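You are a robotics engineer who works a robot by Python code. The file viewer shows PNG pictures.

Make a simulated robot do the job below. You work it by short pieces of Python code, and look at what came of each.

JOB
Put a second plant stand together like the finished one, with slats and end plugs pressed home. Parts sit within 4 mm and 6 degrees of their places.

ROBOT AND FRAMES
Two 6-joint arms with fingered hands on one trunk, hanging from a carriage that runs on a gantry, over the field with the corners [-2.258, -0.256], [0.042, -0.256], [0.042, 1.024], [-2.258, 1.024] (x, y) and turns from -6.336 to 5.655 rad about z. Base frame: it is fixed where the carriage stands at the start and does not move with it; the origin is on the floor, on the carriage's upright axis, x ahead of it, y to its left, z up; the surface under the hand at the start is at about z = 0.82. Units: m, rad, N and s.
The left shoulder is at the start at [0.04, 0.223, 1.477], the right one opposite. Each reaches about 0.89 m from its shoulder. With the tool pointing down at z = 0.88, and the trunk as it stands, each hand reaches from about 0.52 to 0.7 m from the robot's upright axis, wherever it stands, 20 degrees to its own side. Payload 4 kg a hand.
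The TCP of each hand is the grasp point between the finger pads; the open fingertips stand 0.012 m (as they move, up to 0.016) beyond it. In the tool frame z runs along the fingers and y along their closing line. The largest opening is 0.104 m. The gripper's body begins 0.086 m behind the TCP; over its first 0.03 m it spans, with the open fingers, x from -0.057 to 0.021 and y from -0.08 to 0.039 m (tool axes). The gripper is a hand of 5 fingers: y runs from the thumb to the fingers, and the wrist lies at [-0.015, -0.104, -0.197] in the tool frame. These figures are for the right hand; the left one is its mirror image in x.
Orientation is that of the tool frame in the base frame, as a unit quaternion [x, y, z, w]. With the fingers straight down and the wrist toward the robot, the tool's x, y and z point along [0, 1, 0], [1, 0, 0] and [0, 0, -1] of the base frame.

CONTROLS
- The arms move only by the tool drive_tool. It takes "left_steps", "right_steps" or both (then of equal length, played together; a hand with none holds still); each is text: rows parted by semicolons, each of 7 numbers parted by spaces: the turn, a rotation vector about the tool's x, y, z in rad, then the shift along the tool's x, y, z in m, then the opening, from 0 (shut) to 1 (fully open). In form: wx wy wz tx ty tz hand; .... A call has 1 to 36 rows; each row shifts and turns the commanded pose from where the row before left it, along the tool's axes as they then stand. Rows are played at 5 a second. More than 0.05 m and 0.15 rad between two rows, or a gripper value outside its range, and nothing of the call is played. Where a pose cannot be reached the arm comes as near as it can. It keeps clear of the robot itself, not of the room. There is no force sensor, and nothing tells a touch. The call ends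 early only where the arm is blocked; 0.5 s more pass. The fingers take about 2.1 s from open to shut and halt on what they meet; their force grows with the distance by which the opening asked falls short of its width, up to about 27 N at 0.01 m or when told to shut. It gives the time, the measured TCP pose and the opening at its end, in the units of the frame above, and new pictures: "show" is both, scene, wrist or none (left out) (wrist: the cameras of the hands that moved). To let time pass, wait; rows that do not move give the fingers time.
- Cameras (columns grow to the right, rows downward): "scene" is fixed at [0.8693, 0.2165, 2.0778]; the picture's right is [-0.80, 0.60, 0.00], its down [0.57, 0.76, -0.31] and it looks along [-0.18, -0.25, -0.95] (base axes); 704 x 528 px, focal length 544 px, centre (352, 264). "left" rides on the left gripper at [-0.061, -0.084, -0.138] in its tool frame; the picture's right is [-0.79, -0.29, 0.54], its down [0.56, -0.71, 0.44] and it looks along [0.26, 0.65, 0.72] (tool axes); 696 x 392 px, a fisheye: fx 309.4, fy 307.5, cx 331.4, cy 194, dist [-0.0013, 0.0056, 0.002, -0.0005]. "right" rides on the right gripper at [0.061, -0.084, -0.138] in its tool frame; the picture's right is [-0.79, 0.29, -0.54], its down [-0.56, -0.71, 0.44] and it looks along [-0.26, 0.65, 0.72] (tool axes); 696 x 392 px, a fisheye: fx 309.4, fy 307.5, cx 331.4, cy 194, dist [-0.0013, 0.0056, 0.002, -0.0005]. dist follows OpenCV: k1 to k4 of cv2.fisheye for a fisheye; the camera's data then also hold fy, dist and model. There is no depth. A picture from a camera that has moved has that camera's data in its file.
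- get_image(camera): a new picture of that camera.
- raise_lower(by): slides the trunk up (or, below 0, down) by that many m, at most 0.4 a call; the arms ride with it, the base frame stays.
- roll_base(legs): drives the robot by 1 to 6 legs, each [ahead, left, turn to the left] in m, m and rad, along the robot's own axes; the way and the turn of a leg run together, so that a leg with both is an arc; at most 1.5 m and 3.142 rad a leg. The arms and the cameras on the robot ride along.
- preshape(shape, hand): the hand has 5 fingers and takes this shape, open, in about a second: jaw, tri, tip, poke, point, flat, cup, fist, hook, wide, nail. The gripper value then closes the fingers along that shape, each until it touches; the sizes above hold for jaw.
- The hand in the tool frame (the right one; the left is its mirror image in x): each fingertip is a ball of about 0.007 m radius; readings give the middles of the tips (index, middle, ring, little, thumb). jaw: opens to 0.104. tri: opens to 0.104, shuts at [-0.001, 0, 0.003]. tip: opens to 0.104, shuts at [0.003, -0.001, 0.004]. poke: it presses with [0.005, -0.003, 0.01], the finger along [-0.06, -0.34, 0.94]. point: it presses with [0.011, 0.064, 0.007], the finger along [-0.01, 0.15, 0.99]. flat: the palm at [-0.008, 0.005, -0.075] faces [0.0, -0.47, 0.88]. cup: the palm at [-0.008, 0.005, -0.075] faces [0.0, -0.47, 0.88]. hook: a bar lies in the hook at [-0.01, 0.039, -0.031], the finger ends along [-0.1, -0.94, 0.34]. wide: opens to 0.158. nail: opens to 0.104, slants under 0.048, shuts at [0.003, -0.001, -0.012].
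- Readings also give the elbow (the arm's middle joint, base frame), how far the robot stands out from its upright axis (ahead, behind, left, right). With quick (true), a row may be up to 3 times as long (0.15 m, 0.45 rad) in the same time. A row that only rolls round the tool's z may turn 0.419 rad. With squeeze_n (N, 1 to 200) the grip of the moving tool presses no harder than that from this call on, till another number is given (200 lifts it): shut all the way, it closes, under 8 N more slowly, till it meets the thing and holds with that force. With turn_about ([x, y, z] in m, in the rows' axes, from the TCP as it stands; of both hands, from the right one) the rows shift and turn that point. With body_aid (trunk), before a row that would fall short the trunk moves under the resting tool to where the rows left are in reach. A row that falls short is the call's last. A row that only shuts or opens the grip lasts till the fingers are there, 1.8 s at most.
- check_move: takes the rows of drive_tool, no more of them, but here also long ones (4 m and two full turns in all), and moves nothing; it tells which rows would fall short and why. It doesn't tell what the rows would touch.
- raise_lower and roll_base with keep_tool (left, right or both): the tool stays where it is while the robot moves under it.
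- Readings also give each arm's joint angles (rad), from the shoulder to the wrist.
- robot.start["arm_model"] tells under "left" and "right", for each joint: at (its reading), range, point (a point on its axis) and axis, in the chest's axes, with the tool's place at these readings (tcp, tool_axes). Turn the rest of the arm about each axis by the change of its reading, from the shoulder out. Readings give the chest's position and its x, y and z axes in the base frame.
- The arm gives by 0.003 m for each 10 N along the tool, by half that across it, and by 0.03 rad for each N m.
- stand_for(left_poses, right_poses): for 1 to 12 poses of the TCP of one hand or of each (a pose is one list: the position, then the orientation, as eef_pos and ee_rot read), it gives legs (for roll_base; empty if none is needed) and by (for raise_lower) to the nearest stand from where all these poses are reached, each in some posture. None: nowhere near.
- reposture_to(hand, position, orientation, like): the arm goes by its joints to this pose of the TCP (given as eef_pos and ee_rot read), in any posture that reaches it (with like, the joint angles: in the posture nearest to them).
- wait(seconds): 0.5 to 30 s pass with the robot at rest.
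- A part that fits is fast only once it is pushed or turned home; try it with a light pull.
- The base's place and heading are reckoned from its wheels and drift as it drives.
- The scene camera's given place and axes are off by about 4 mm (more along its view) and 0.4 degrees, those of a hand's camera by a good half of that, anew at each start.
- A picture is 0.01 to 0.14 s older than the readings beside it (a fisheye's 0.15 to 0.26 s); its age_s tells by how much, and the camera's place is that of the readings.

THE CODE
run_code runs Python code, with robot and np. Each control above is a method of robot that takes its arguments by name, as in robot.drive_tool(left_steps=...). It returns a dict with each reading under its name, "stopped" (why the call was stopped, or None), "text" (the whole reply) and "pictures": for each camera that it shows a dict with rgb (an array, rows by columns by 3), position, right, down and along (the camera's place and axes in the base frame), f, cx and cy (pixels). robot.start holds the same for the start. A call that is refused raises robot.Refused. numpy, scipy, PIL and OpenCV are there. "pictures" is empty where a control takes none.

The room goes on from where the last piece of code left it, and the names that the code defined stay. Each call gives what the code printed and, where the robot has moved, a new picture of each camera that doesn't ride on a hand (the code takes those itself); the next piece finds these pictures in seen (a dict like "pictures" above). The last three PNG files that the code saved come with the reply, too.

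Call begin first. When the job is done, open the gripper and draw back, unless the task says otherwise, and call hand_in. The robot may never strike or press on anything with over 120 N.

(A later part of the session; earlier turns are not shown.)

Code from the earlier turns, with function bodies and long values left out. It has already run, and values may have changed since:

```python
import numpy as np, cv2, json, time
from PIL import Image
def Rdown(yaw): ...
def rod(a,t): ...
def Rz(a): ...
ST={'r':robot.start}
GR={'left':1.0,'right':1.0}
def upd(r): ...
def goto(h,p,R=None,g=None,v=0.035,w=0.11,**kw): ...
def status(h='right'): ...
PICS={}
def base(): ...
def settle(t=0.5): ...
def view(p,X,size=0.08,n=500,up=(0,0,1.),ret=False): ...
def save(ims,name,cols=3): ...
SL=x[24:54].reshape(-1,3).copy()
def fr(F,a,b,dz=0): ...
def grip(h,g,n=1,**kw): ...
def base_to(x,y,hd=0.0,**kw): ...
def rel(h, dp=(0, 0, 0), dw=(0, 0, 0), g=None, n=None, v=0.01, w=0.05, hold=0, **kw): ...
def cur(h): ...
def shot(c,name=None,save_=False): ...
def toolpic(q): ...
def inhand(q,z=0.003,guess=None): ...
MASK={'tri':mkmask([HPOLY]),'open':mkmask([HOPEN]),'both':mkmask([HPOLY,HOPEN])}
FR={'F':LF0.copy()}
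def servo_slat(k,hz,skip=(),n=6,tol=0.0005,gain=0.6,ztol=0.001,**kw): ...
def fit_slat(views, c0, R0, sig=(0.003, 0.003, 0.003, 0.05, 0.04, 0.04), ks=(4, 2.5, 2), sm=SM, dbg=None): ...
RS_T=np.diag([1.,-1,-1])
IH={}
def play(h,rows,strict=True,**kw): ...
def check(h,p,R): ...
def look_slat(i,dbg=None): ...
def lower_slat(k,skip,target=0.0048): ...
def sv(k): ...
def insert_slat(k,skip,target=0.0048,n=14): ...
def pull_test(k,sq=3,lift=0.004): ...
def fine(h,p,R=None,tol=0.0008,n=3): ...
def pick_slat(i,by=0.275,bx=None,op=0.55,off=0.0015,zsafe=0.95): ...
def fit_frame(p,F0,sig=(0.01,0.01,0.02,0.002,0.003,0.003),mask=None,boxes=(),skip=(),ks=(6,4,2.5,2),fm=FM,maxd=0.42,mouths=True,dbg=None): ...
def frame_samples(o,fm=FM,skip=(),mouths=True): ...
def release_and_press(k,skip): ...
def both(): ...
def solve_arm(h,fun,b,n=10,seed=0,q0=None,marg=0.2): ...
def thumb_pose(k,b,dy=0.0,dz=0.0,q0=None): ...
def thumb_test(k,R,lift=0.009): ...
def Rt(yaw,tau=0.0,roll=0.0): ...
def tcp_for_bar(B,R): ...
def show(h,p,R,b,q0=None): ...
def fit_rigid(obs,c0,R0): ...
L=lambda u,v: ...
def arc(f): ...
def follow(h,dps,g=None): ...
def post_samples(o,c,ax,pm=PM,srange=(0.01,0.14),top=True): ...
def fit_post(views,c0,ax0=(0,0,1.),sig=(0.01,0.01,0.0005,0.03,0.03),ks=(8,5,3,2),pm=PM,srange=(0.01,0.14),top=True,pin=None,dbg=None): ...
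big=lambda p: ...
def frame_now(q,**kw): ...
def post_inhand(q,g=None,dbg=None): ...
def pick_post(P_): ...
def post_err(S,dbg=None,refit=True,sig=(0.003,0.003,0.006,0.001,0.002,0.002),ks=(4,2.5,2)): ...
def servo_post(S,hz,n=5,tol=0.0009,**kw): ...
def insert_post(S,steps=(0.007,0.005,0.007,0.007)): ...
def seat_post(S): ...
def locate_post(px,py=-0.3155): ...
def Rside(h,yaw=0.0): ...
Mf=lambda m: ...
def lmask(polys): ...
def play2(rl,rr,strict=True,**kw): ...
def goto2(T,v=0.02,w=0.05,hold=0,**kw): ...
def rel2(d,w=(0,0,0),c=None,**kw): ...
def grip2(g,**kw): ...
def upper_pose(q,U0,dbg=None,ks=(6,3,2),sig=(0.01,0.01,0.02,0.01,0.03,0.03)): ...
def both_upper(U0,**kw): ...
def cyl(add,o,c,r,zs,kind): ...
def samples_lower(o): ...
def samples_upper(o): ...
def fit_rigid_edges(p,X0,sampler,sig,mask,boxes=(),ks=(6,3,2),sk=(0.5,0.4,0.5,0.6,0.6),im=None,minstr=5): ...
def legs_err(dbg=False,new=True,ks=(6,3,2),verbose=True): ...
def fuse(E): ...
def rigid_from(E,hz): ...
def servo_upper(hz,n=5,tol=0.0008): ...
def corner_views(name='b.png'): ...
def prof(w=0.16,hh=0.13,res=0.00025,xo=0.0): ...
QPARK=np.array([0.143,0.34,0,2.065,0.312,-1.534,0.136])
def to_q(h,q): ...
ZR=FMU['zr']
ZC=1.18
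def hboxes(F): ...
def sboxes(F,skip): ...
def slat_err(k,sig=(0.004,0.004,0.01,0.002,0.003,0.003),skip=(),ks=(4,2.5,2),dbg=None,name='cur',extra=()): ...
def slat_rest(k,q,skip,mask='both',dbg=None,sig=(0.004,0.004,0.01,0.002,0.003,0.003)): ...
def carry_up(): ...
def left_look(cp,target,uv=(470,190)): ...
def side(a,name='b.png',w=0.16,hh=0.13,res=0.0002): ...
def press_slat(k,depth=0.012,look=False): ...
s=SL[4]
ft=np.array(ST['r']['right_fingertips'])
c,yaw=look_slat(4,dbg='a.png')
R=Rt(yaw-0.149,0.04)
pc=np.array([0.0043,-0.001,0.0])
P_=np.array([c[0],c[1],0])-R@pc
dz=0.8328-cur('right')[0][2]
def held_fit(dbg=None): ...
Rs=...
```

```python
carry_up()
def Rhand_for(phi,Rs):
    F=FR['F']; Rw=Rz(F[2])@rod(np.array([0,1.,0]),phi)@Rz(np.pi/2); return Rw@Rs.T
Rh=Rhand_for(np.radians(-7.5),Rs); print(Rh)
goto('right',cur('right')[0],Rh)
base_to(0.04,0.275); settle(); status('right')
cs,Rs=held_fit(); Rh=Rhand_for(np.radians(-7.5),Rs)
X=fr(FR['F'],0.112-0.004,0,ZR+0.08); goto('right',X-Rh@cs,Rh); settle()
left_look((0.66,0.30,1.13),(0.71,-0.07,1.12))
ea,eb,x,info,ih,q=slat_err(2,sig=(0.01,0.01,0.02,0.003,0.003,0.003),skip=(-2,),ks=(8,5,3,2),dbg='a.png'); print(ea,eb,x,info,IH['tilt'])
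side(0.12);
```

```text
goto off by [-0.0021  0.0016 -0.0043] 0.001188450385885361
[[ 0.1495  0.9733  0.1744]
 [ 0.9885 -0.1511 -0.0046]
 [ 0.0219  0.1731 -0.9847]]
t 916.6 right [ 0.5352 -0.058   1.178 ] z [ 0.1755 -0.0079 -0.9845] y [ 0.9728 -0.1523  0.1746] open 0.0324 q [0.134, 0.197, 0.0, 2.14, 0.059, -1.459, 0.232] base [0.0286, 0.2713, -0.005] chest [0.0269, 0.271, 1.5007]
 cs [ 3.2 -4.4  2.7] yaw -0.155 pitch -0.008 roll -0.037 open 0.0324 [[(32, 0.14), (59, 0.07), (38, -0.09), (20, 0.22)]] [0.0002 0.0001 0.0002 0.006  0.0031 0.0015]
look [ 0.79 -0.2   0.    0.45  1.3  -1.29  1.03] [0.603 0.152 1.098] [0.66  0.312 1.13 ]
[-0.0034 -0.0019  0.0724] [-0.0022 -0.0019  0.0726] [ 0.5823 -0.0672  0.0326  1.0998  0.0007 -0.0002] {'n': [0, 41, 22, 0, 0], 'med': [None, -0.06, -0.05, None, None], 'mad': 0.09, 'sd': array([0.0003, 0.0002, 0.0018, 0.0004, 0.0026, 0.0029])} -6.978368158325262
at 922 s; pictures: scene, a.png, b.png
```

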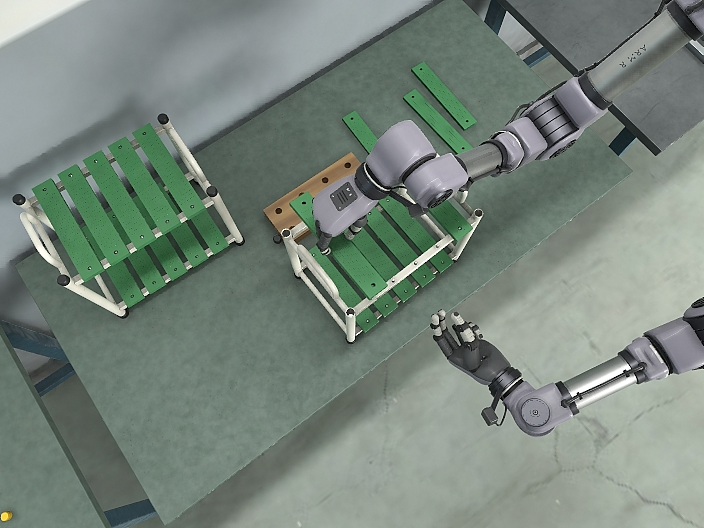

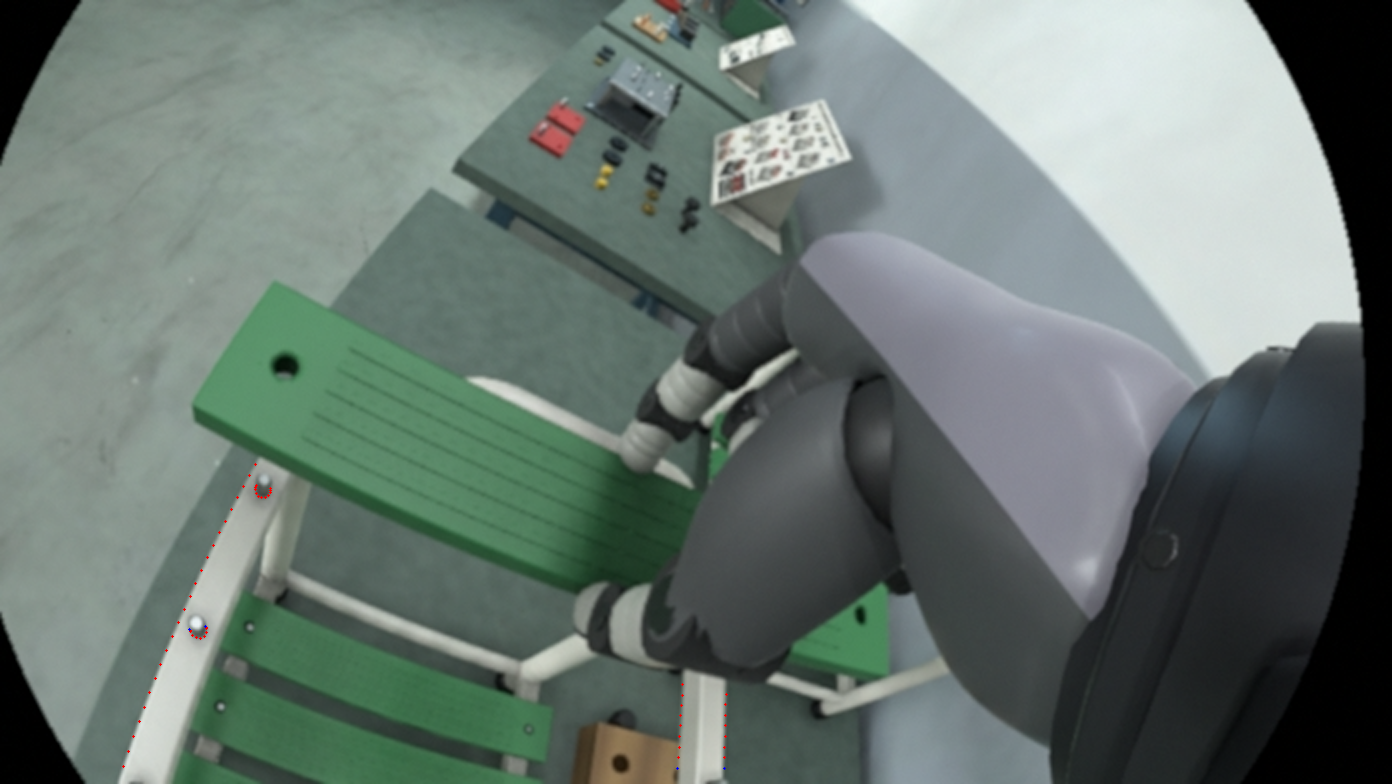

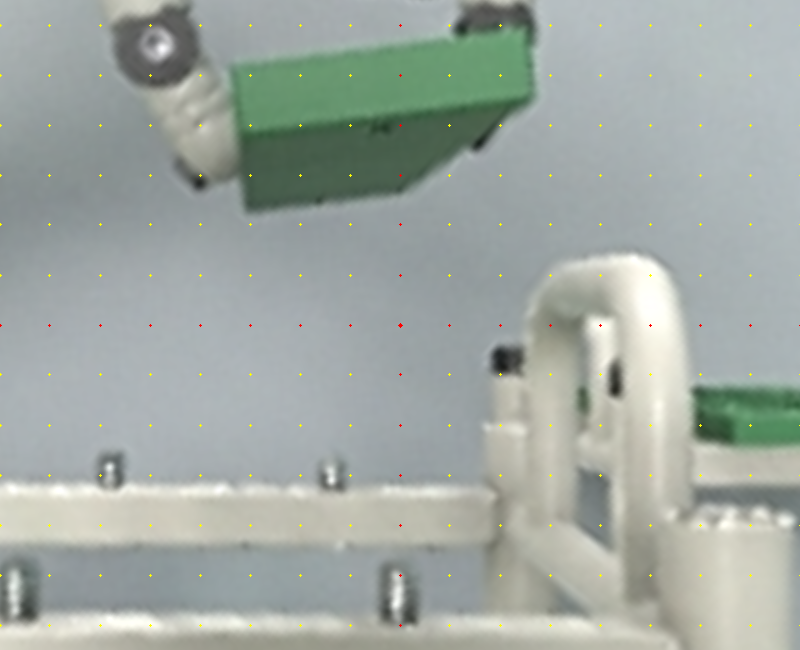

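```python
FR['F']=x[:4].copy(); SK=(-2,)
servo_slat(2,0.06,skip=SK,n=3,tol=0.001)
T=[side(0.13,None,w=0.12,hh=0.13)]
servo_slat(2,0.035,skip=SK,n=2,tol=0.001); T.append(side(0.13,None,w=0.12,hh=0.13))
servo_slat(2,0.022,skip=SK,n=3,tol=0.0008,dbg='a.png'); T.append(side(0.13,None,w=0.12,hh=0.13)); print(IH['tilt'])
save(T,'b.png',3)
```

```text
ea [-3.3  -1.94 72.35] eb [-2.15 -1.94 72.65] n [0, 41, 22, 0, 0] mad 0.08 hand [101.6 -20.5   1.6] [-95.8  11.7   3.5]
 ea [-0.31  0.13 60.62] eb [-1.05  0.13 61.13] n [0, 39, 22, 0, 0] mad 0.09 hand [101.7 -20.5   1.8] [-95.7  11.7   3.3]
 ea [ 0.51 -0.59 60.45] eb [-0.18 -0.59 60.7 ] n [0, 39, 22, 0, 0] mad 0.09 hand [101.7 -20.4   1.8] [-95.7  11.7   3.3]
 ea [ 0.51 -0.59 60.5 ] eb [-0.15 -0.59 60.74] n [0, 39, 22, 0, 0] mad 0.09 hand [101.7 -20.4   1.8] [-95.7  11.7   3.3]
 ea [-0.3  -0.36 34.93] eb [ 0.79 -0.36 35.89] n [3, 36, 12, 0, 0] mad 0.15 hand [101.6 -20.5   1.5] [-95.8  11.8   3.5]
 ea [-0.36 -0.38 34.95] eb [ 0.77 -0.37 35.77] n [3, 36, 12, 0, 0] mad 0.13 hand [101.5 -20.5   1.4] [-95.8  11.8   3.6]
 ea [-1.33  0.04 21.46] eb [-0.15  0.04 21.61] n [16, 32, 16, 0, 0] mad 0.16 hand [101.5 -20.6   1.3] [-95.9  11.9   3.7]
 ea [ 0.64  0.33 22.08] eb [ 0.18  0.33 20.86] n [13, 33, 16, 0, 0] mad 0.15 hand [101.4 -20.6   1.1] [-95.9  11.9   3.8]
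-6.458722356877683
at 928 s; pictures: scene, a.png, b.png
```

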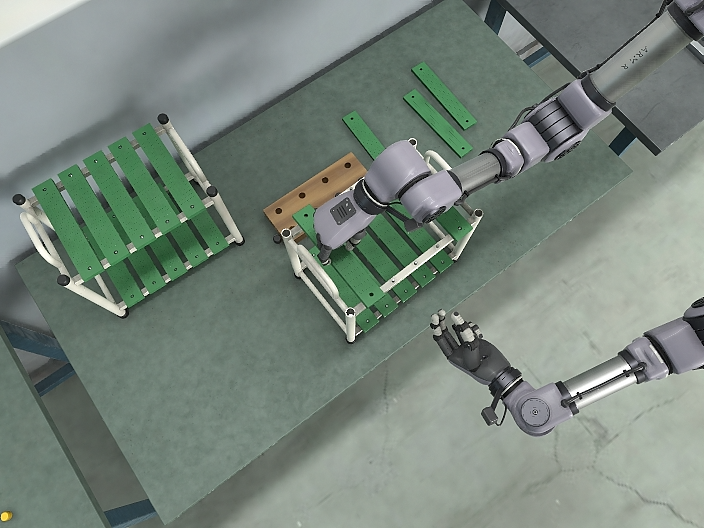

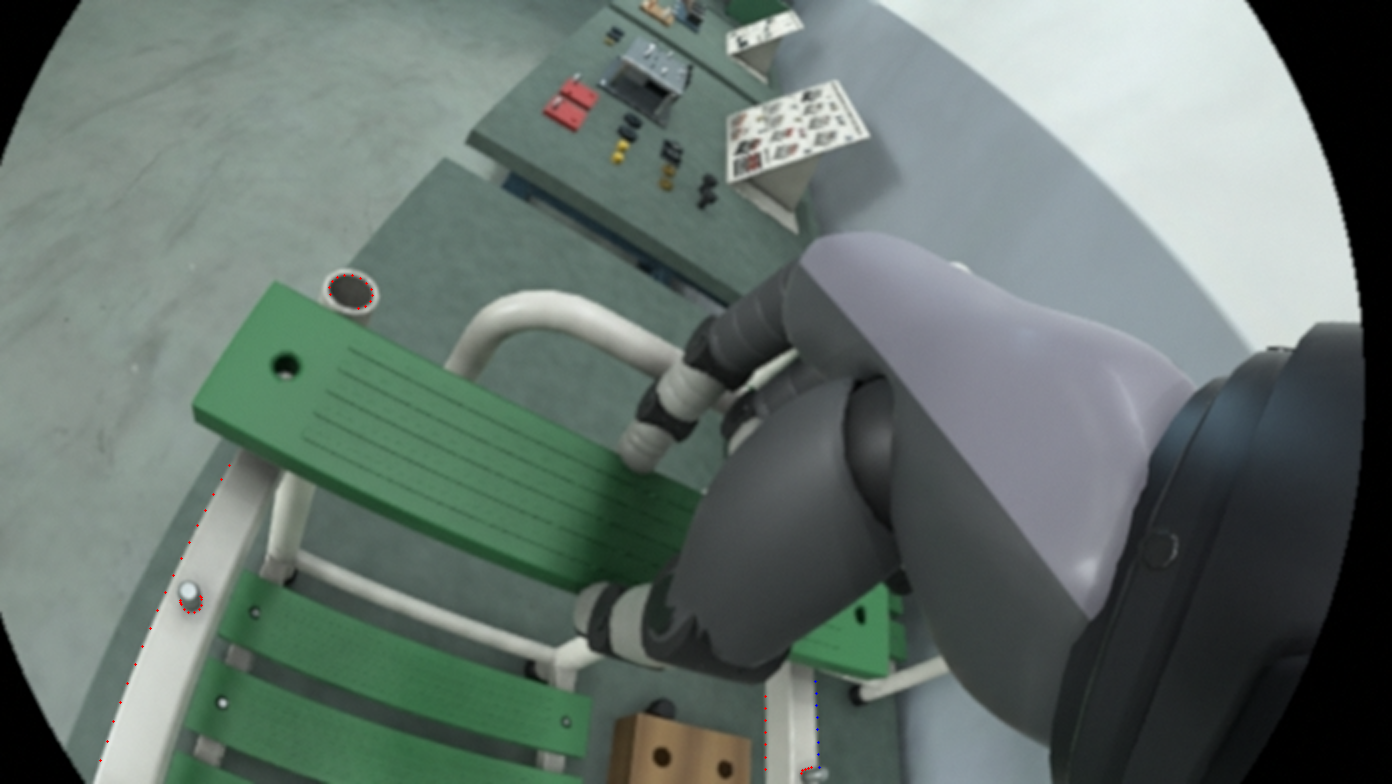

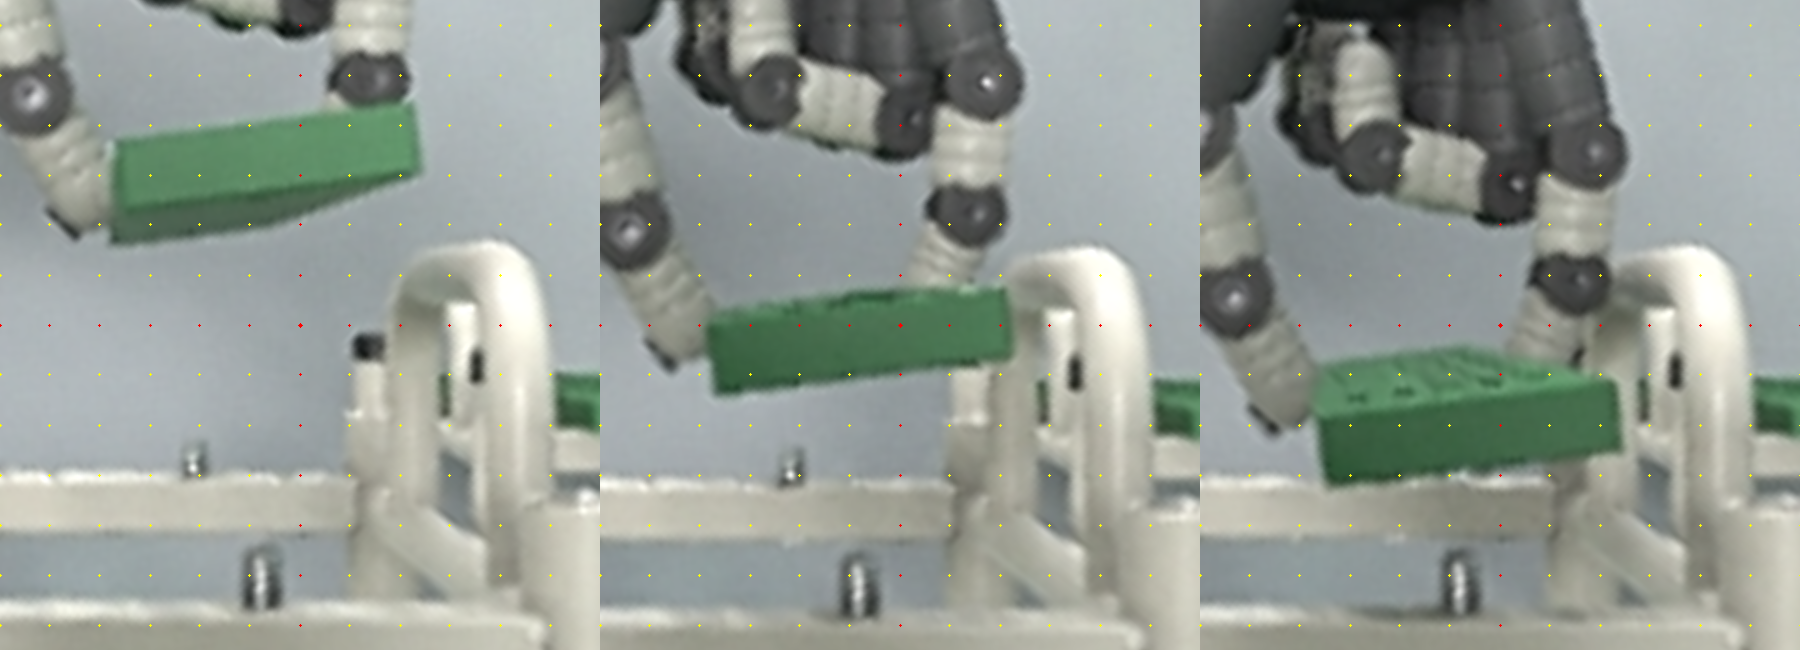

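```python
F=FR['F']; rel('right',(0,0,0),Rz(F[2])@np.array([0,-np.radians(2.2),0])); settle()
ok=servo_slat(2,0.0118,skip=SK,n=12,tol=0.0007,dbg='a.png'); print(ok,IH['tilt'])
side(0.13,w=0.12,hh=0.12);
```

```text
ea [ 0.53  0.25 21.44] eb [-0.01  0.25 20.61] n [11, 33, 16, 0, 0] mad 0.15 hand [101.5 -20.6   1.2] [-95.9  11.9   3.7]
 ea [-0.46 -0.48 13.01] eb [-0.78 -0.48 11.95] n [16, 33, 18, 0, 3] mad 0.26 hand [101.3 -20.7   1. ] [-96.   11.8   3.8]
 ea [ 0.14  0.35 12.86] eb [-0.16  0.35 11.7 ] n [16, 32, 17, 0, 0] mad 0.23 hand [101.3 -20.7   1. ] [-96.   11.9   3.9]
True -8.545074200356598
at 932 s; pictures: scene, a.png, b.png
```

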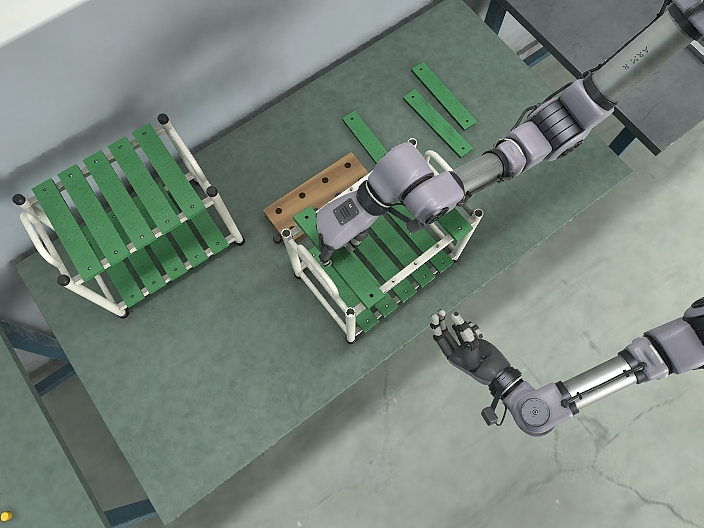

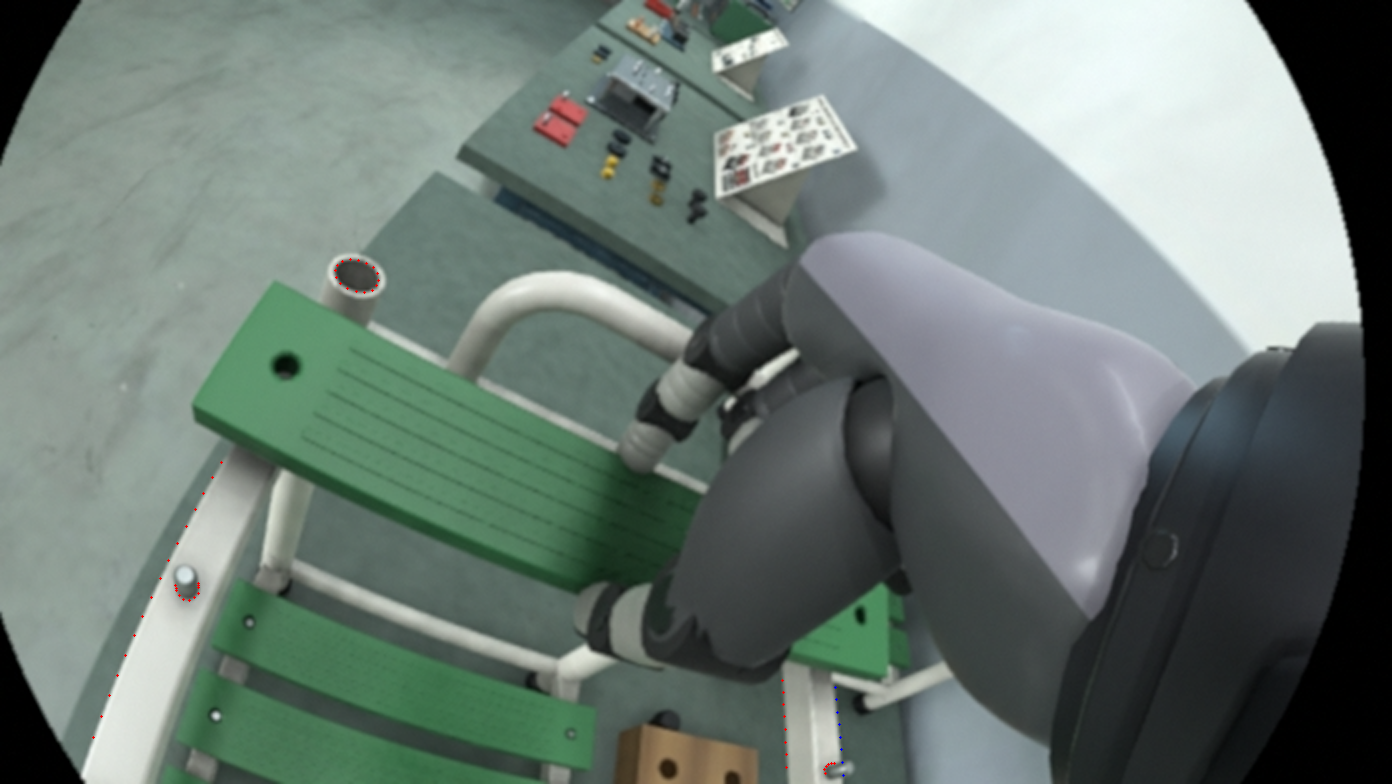

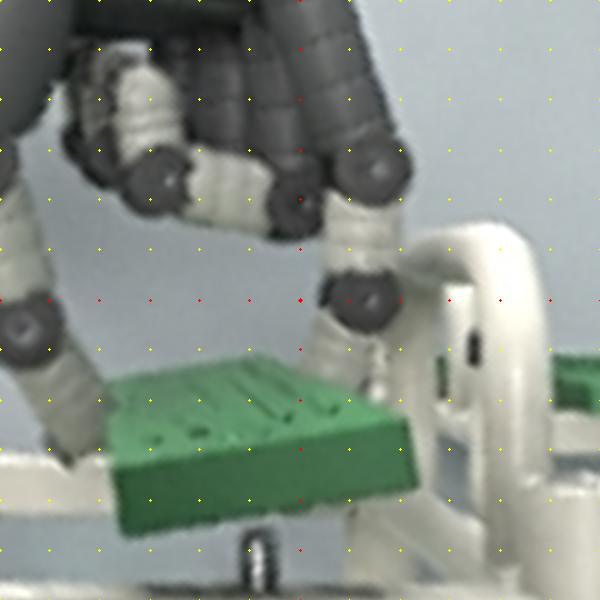

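```python
ok=insert_slat(2,SK); print(ok,IH['tilt']); F=FR['F']
im=side(0.13,None,w=0.12,hh=0.12,res=0.00024)
save([im,view(PICS['cur'],fr(F,0.112,0.1,-0.002),0.04,500),view(PICS['cur'],fr(F,0.112,-0.1,-0.002),0.06,500)],'b.png')
```

```text
peek ea [ 0.3   0.41 12.66] eb [-0.21  0.41 11.84] n [16, 32, 17, 0, 0] hand [101.4 -20.6   1.2] [-95.9  11.8   3.8] tcp [ 0.6963 -0.0668  1.1109] open 0.0323
 peek ea [ 0.43  0.55 11.11] eb [-0.31  0.55 10.79] n [16, 32, 18, 0, 3] hand [101.5 -20.5   1.4] [-95.9  11.8   3.7] tcp [ 0.6958 -0.0672  1.1093] open 0.0323
 peek ea [ 0.9  -0.15 10.24] eb [ 0.48 -0.15  9.31] n [16, 32, 17, 0, 3] hand [101.4 -20.7   1.1] [-95.9  11.8   3.8] tcp [ 0.6967 -0.0671  1.108 ] open 0.0323
 peek ea [-0.99 -0.34  9.61] eb [ 0.17 -0.33  8.97] n [16, 31, 18, 0, 3] hand [101.4 -20.6   1.2] [-95.9  11.8   3.8] tcp [ 0.6954 -0.0672  1.1072] open 0.0323
 peek ea [-0.86 -0.2   9.54] eb [ 0.2  -0.2   9.02] n [16, 31, 17, 0, 3] hand [101.5 -20.6   1.3] [-95.9  11.8   3.7] tcp [ 0.6954 -0.0672  1.1072] open 0.0323
 peek ea [-0.1  -0.15  8.35] eb [-0.55 -0.15  7.64] n [16, 32, 22, 0, 3] hand [101.4 -20.6   1.3] [-95.9  11.8   3.8] tcp [ 0.6957 -0.067   1.1067] open 0.0323
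 peek ea [ 0.45 -0.27  6.99] eb [ 0.12 -0.27  6.25] n [16, 32, 20, 0, 3] hand [101.5 -20.6   1.1] [-95.9  11.8   3.7] tcp [ 0.6961 -0.0673  1.1046] open 0.0323
 peek ea [0.68 0.62 5.13] eb [0.4  0.63 3.11] n [16, 32, 21, 0, 3] hand [101.5 -20.6   0.5] [-95.9  11.6   4.4] tcp [ 0.6964 -0.0667  1.1023] open 0.0323
True -8.906774122477291
at 939 s; pictures: scene, b.png
```

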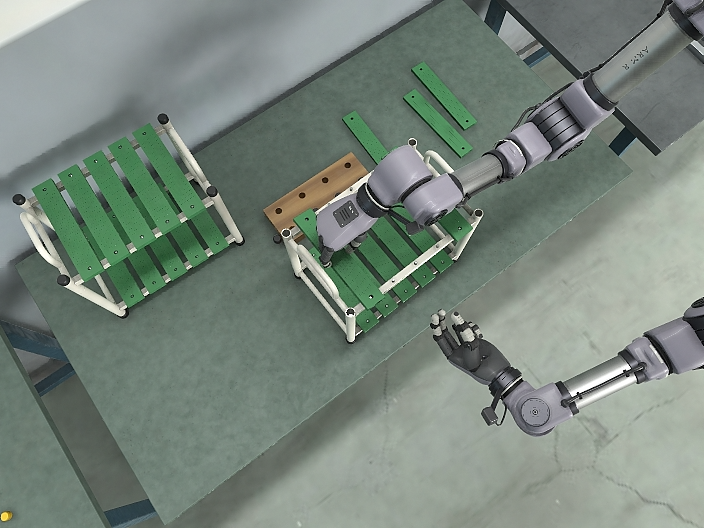

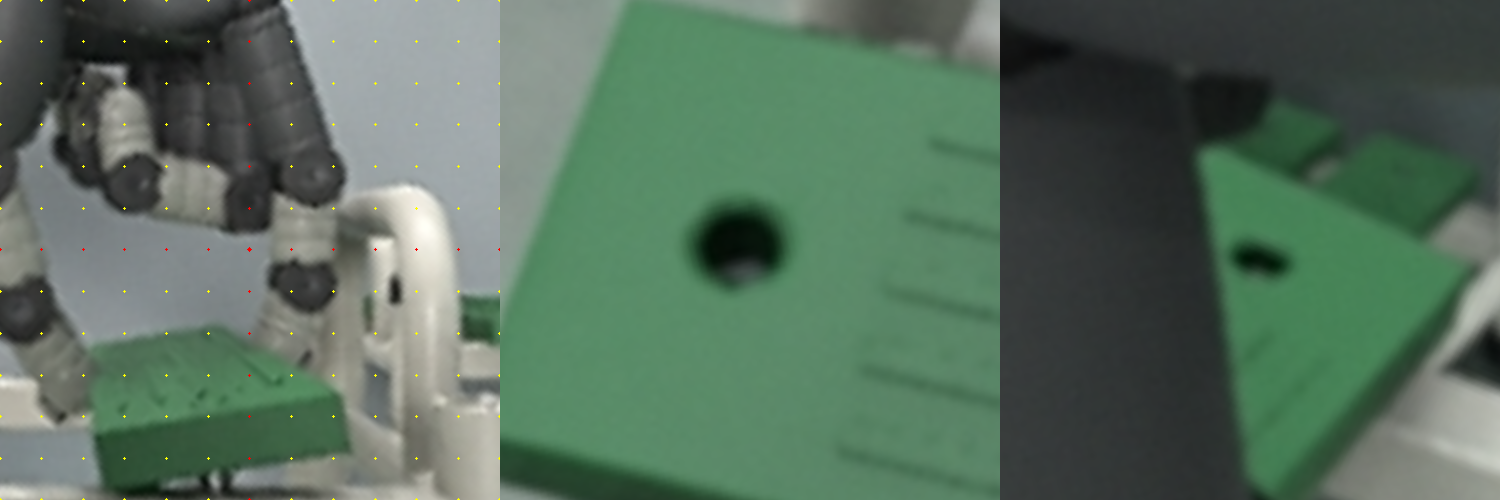

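```python
rel('right',(-0.004,0,0),g=0.43,n=1,hold=3); settle()
T=[side(0.13,None,w=0.12,hh=0.12,res=0.00024)]
rel('right',(-0.001,0,0.014),v=0.004); rel('right',(-0.008,0,0.03),v=0.01); settle()
q=shot('right','rest'); A,B=slat_rest(2,q,(-2,2))
T+=[side(0.13,None,w=0.12,hh=0.12,res=0.00024),view(q,fr(F,0.112,0.1,-0.005),0.04,500)]
save(T,'b.png')
```

```text
rest 2 [-0.21 -0.26  1.24] [-0.1  -0.26  0.72] [16, 32, 28, 0, 3] [[(13, -0.82), (62, 0.0), (29, -0.03), (33, 0.14)]]
at 943 s; pictures: scene, b.png
```

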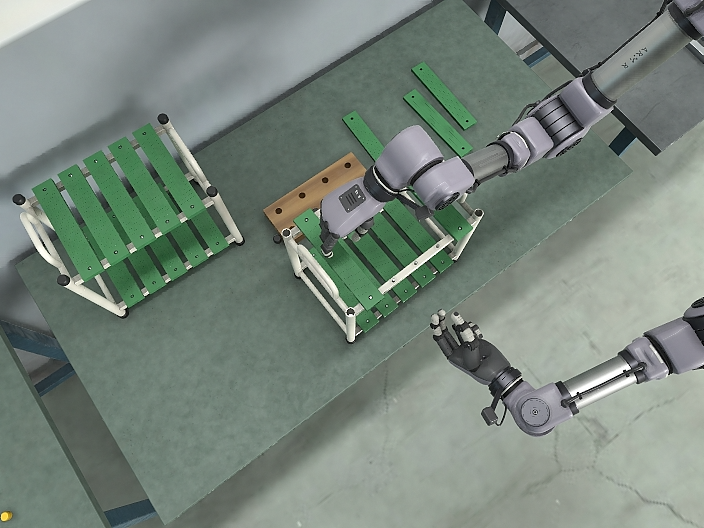

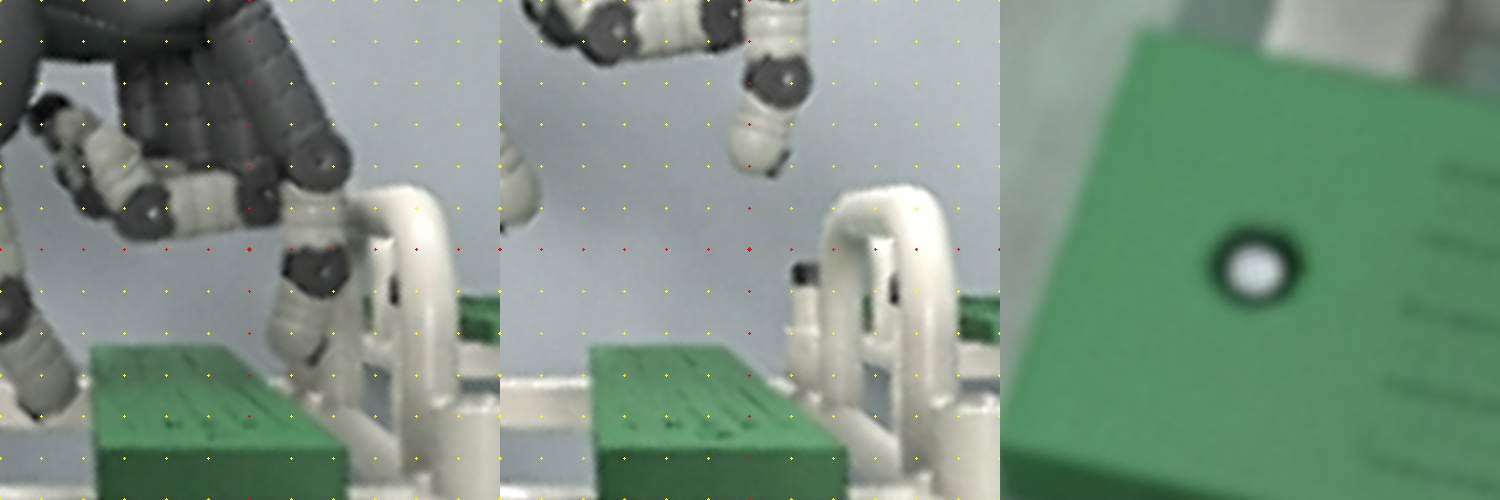

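```python
X=fr(F,0.09,0); goto('right',(X[0],X[1],ZC),Rdown(F[2]),v=0.02)
upd(robot.preshape(shape='tri',hand='right')); GR['right']=1.0; IH['guess']=None
press_slat(2,look=True)
```

```text
goto off by [-0.003   0.0006 -0.0014] 0.01061895875279809
goto off by [-0.0039 -0.0023 -0.0004] 0.004112591058119361
 pressed [array([5.1, 0.2, 9.3]), array([ 4.5, -0.9, 10.1])]
at 967 s; pictures: scene, b.png
```

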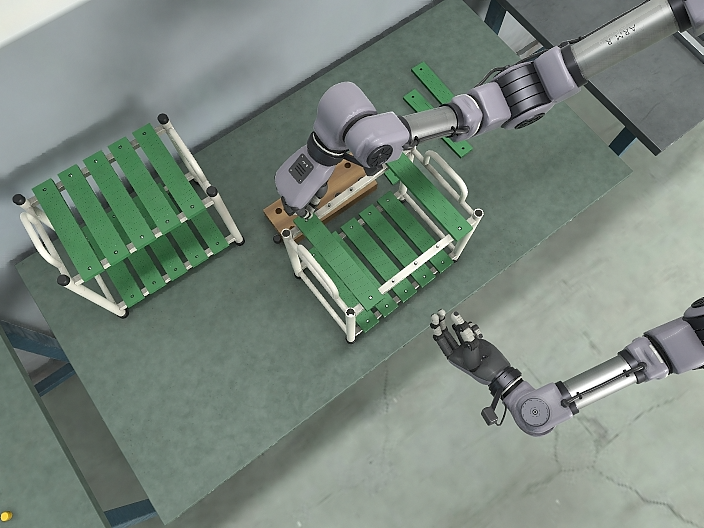

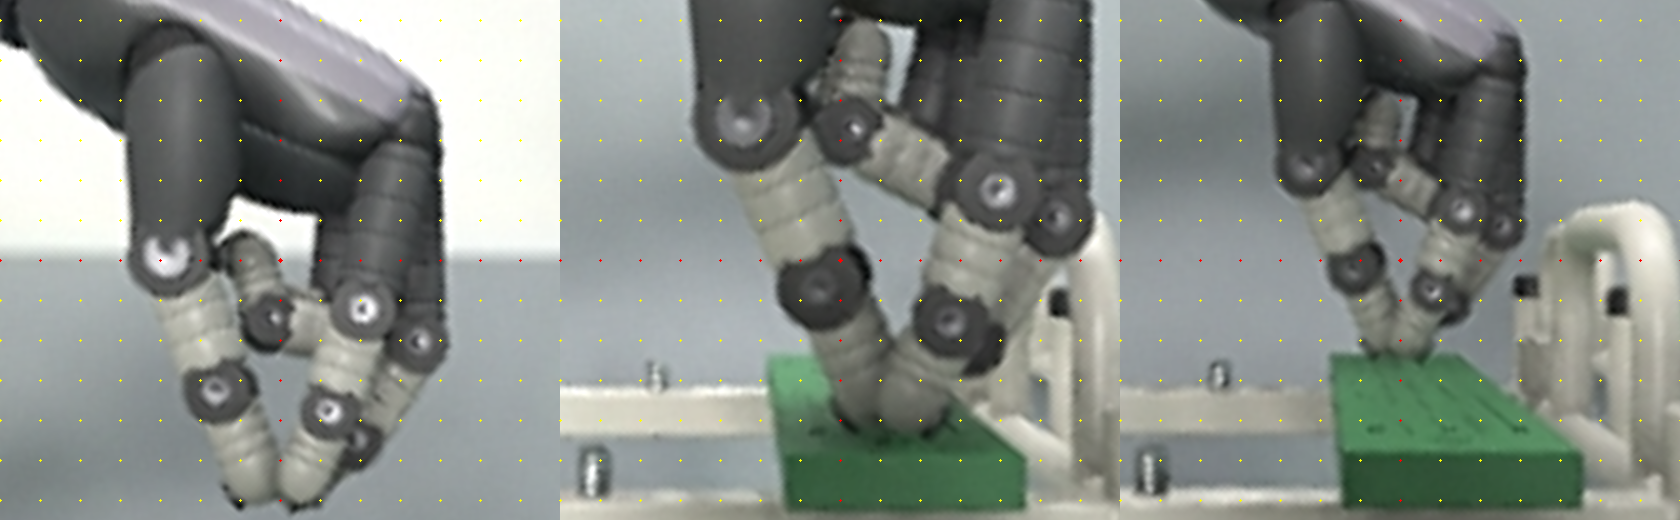

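```python
def fetch(i,off=0.0015):
    carry_up(); b=base(); goto('right',(b[0]+0.51,b[1]-0.33,ZC),Rdown(0),g=0.55)
    ok=pick_slat(i,by=SL[i][1]+0.32,bx=SL[i][0]-0.51,off=off)
    return ok
def bring(k,skip,bx=0.04):
    p=cur('right')[0]
    goto('right',(p[0]-0.015,p[1]-0.015,ZC),v=0.03); goto('right',cur('right')[0],Rdown(0.03))
    base_to(bx,0.275); settle(); F=FR['F']
    X=fr(F,k*0.056,0); goto('right',(X[0],X[1],ZC),Rdown(F[2])); goto('right',(X[0],X[1],F[3]+0.045),Rdown(F[2]),v=0.02); settle()
    ea,eb,x,info,ih,q=slat_err(k,sig=(0.01,0.01,0.02,0.002,0.003,0.003),skip=skip,ks=(8,5,3,2)); print(' frame shift',x[:4]-F,info['n'],info['mad']); FR['F']=x[:4].copy()
    servo_slat(k,0.020,skip=skip,n=3,tol=0.001)
    return servo_slat(k,0.0118,skip=skip,n=10,tol=0.0007,dbg='a.png')
carry_up(); to_q('left',QPARK)
ok=fetch(0); print(ok); status('right')
Image.fromarray(big(PICS['held'])).save('b.png')
if ok: print(bring(-1,(-2,2),bx=0.0))
```

```text
slat 0 at [ 0.3905 -0.3311  0.831 ] yaw -0.0426 vs [-0.002  -0.0008  0.0002] 0.0002 [[(16, -0.18), (63, 0.03), None, None]]
 at [0.0004 0.0003 0.8326]
 held [100.6  -2.8   2.3] [-99.4  -2.2   2.3] open 0.0331 score 114 72
True
t 992.9 right [ 0.3909 -0.3309  0.955 ] z [ 0.0008  0.0048 -1.    ] y [ 0.9988 -0.0484  0.0006] open 0.0331 q [0.084, 0.105, 0.0, 1.543, 0.079, -0.981, 0.051] base [-0.121, -0.0179, -0.003] chest [-0.1219, -0.0147, 1.5017]
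 frame shift [ 0.0004  0.0001 -0.0028 -0.0011] [14, 29, 11, 16, 3] 0.18
 ea [-5.38 -1.12 47.74] eb [-2.79 -1.05 52.68] n [14, 29, 11, 16, 3] mad 0.18 hand [100.1  -4.2   3.7] [-99.8  -1.8  -0.5]
 ea [-1.67 -0.75 19.52] eb [-1.37 -0.75 21.03] n [16, 28, 22, 16, 2] mad 0.2 hand [100.3  -3.9   3.5] [-99.7  -2.2   0.1]
 ea [ 3.4   0.1  19.34] eb [-2.86  0.2  20.86] n [16, 27, 22, 16, 3] mad 0.2 hand [101.1  -0.3   3.6] [-98.8  -5.1  -0.2]
 ea [ 3.37  0.1  19.43] eb [-2.85  0.19 21.05] n [16, 28, 22, 16, 2] mad 0.2 hand [101.1  -0.3   3.5] [-98.8  -5.   -0.2]
 ea [-1.47 -1.15 14.07] eb [ 1.93 -1.13 13.18] n [16, 24, 22, 16, 2] mad 0.16 hand [100.5  -2.7   3.5] [-99.5  -3.1   0.2]
 ea [-0.02  0.17 12.03] eb [ 1.65  0.17 11.18] n [20, 27, 22, 16, 2] mad 0.19 hand [100.5  -2.6   3.6] [-99.5  -3.1   0.2]
 ea [ 0.63  0.02 12.21] eb [ 0.52  0.01 12.48] n [20, 28, 22, 16, 2] mad 0.18 hand [100.5  -2.6   3.6] [-99.4  -3.1   0.1]
True
at 1007 s; pictures: scene, b.png, a.png
```

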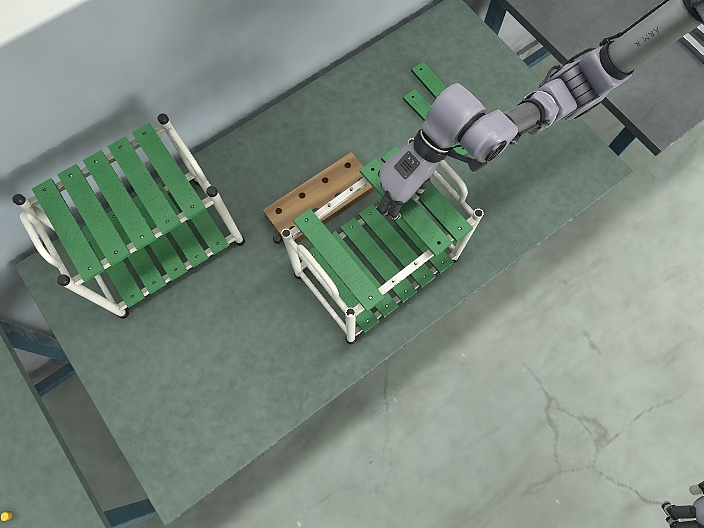

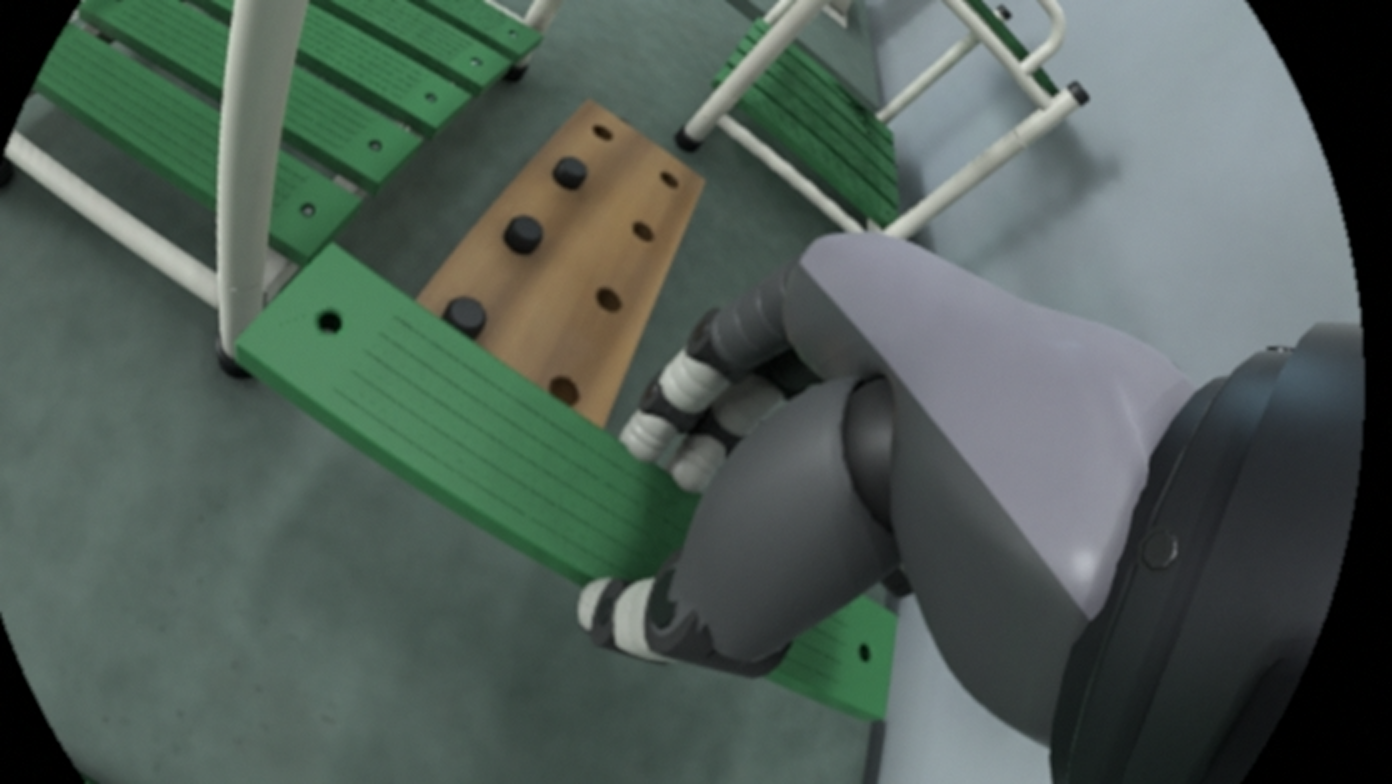

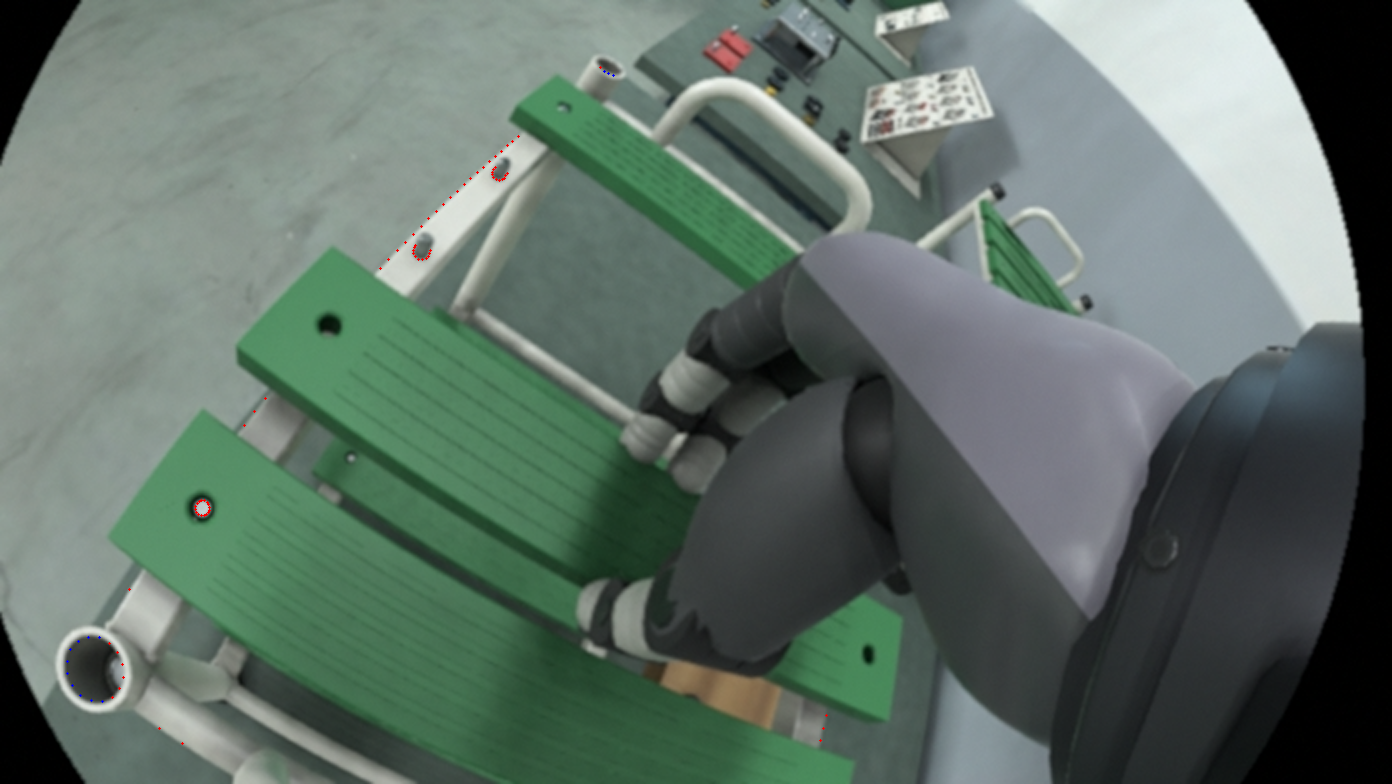

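```python
def finish_slat(k,skip,target=0.0050):
    ok=insert_slat(k,skip,target=target); print('inserted',ok)
    if not ok: return False
    F=FR['F']; ym=IH['cs'][1]
    rel('right',(min(0,ym+0.001),0,0),g=0.43,n=1,hold=3); rel('right',(0,0,0.035),v=0.008); settle()
    q=shot('right','rest'); A,B=slat_rest(k,q,tuple(skip)+(k,))
    save([view(q,fr(F,k*0.056,0.1,-0.005),0.05,400),view(q,fr(F,k*0.056,-0.1,-0.005),0.07,400)],'b.png',2)
    if max(A[2],B[2])>0.004: print('not down'); return False
    press_slat(k); return True
print(finish_slat(-1,(-2,2)))
```

```text
peek ea [ 0.58 -0.01 12.33] eb [ 0.51 -0.02 12.46] n [20, 28, 22, 16, 2] hand [100.5  -2.7   3.5] [-99.5  -3.1   0.2] tcp [ 0.5318 -0.0697  1.1088] open 0.0335
 peek ea [-0.94 -0.03  9.85] eb [-0.98 -0.04 10.13] n [19, 26, 22, 16, 2] hand [100.5  -2.7   3.5] [-99.5  -3.1   0.2] tcp [ 0.5301 -0.0704  1.1069] open 0.0335
 peek ea [0.8  0.4  9.55] eb [0.78 0.39 9.88] n [22, 26, 22, 16, 2] hand [100.5  -2.7   3.5] [-99.5  -3.1   0.2] tcp [ 0.5312 -0.0706  1.1057] open 0.0335
 peek ea [ 0.15 -0.2   8.03] eb [-0.01 -0.21  8.35] n [22, 24, 22, 16, 2] hand [100.5  -2.6   3.6] [-99.4  -3.1   0.2] tcp [ 0.5307 -0.0706  1.1047] open 0.0335
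 peek ea [-0.77  0.43  7.7 ] eb [-0.86  0.43  8.41] n [21, 26, 22, 16, 2] hand [100.5  -2.7   3.7] [-99.4  -3.1   0.1] tcp [ 0.5303 -0.0701  1.1052] open 0.0335
 peek ea [0.15 0.93 5.93] eb [-0.56  0.92  6.05] n [22, 25, 22, 16, 2] hand [100.6  -2.3   3.7] [-99.4  -3.3   0.3] tcp [ 0.5301 -0.0692  1.1021] open 0.0335
 peek ea [0.14 0.6  4.6 ] eb [0.05 0.59 4.8 ] n [23, 25, 22, 16, 2] hand [100.6  -2.6   3.7] [-99.4  -3.1   0.2] tcp [ 0.5306 -0.0696  1.1007] open 0.0335
inserted True
 rest -1 [-0.07 -0.03  1.05] [ 0.07 -0.03  0.02] [22, 23, 22, 32, 2] [[(26, -0.68), (71, -0.01), (40, -0.06), None]]
goto off by [ 0.0006 -0.0012 -0.0028] 0.003835496920512242
goto off by [ 0.0003 -0.0002 -0.0034] 0.005541527163213467
 pressed [array([ 2.7,  1.3, 11.2]), array([ 3.1, -2.3,  9.9])]
True
at 1038 s; pictures: scene, b.png
```

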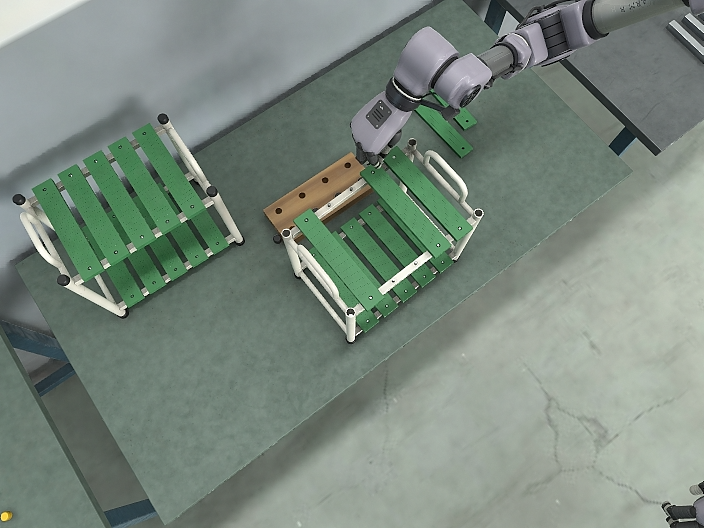

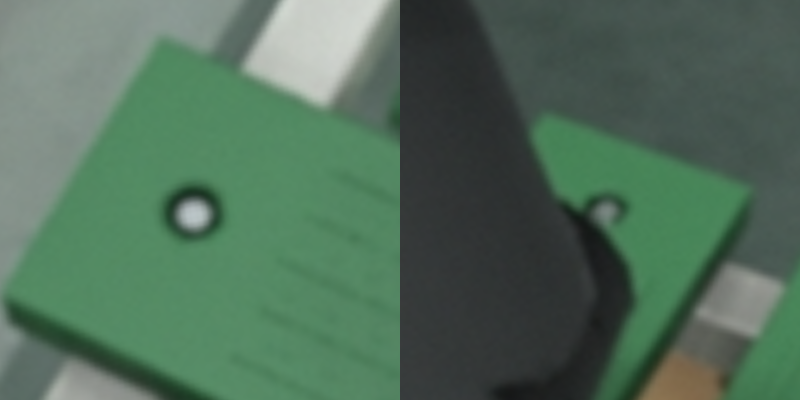

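```python
ok=fetch(2,off=0.003); print(ok); status('right')
Image.fromarray(big(PICS['held'])).save('b.png')
if ok: print(bring(0,(-2,-1,2),bx=0.04))
```

```text
goto off by [ 0.0028 -0.0012  0.0011] 0.004646701692567842
 slat 2 at [ 0.2136 -0.2888  0.8311] yaw 0.0391 vs [ 0.001  -0.002   0.0003] 0.0027 [[(16, 0.04), (64, 0.06), (29, -0.04), (1, -1.47)]]
 at [0.0009 0.0003 0.8326]
 held [100.1  -1.7   1.6] [-99.9  -1.8   1.6] open 0.0355 score 118 77
True
t 1063.8 right [ 0.2167 -0.2899  0.9521] z [ 0.0029  0.0024 -1.    ] y [0.9994 0.036  0.003 ] open 0.0355 q [0.073, 0.117, 0.0, 1.559, 0.152, -0.984, -0.054] base [-0.2874, 0.0221, -0.006] chest [-0.2905, 0.0237, 1.5009]
goto off by [0.     0.0031 0.0011] 0.0012353075971589405
goto off by [0.0002 0.0004 0.003 ] 0.0018047913613696439
 frame shift [-0.0019 -0.0008  0.0015 -0.0003] [16, 16, 3, 32, 3] 0.2
 ea [ 1.42  1.31 51.07] eb [ 0.05  1.32 52.25] n [16, 18, 3, 32, 3] mad 0.22 hand [100.1  -1.1   2.3] [-99.9  -2.    1.1]
 ea [-0.44 -0.07 20.41] eb [-1.79 -0.06 21.75] n [16, 14, 11, 32, 3] mad 0.27 hand [100.2  -0.9   2.6] [-99.8  -2.    1.1]
 ea [-0.7  -0.59 19.74] eb [-0.32 -0.59 20.98] n [16, 14, 11, 32, 3] mad 0.27 hand [100.2  -0.9   2.5] [-99.8  -2.1   1.1]
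 ea [-0.73 -0.62 19.82] eb [-0.32 -0.61 21.04] n [16, 14, 11, 32, 3] mad 0.26 hand [100.2  -0.9   2.5] [-99.8  -2.    1.1]
 ea [-0.42 -0.71 11.89] eb [-0.15 -0.71 12.44] n [16, 13, 11, 32, 3] mad 0.27 hand [100.3  -0.8   2.8] [-99.7  -2.    1. ]
 ea [-0.41 -0.3  11.36] eb [ 0.   -0.3  11.74] n [16, 14, 11, 32, 3] mad 0.23 hand [100.2  -0.9   2.6] [-99.8  -2.    1.1]
True
at 1077 s; pictures: scene, b.png, a.png
```

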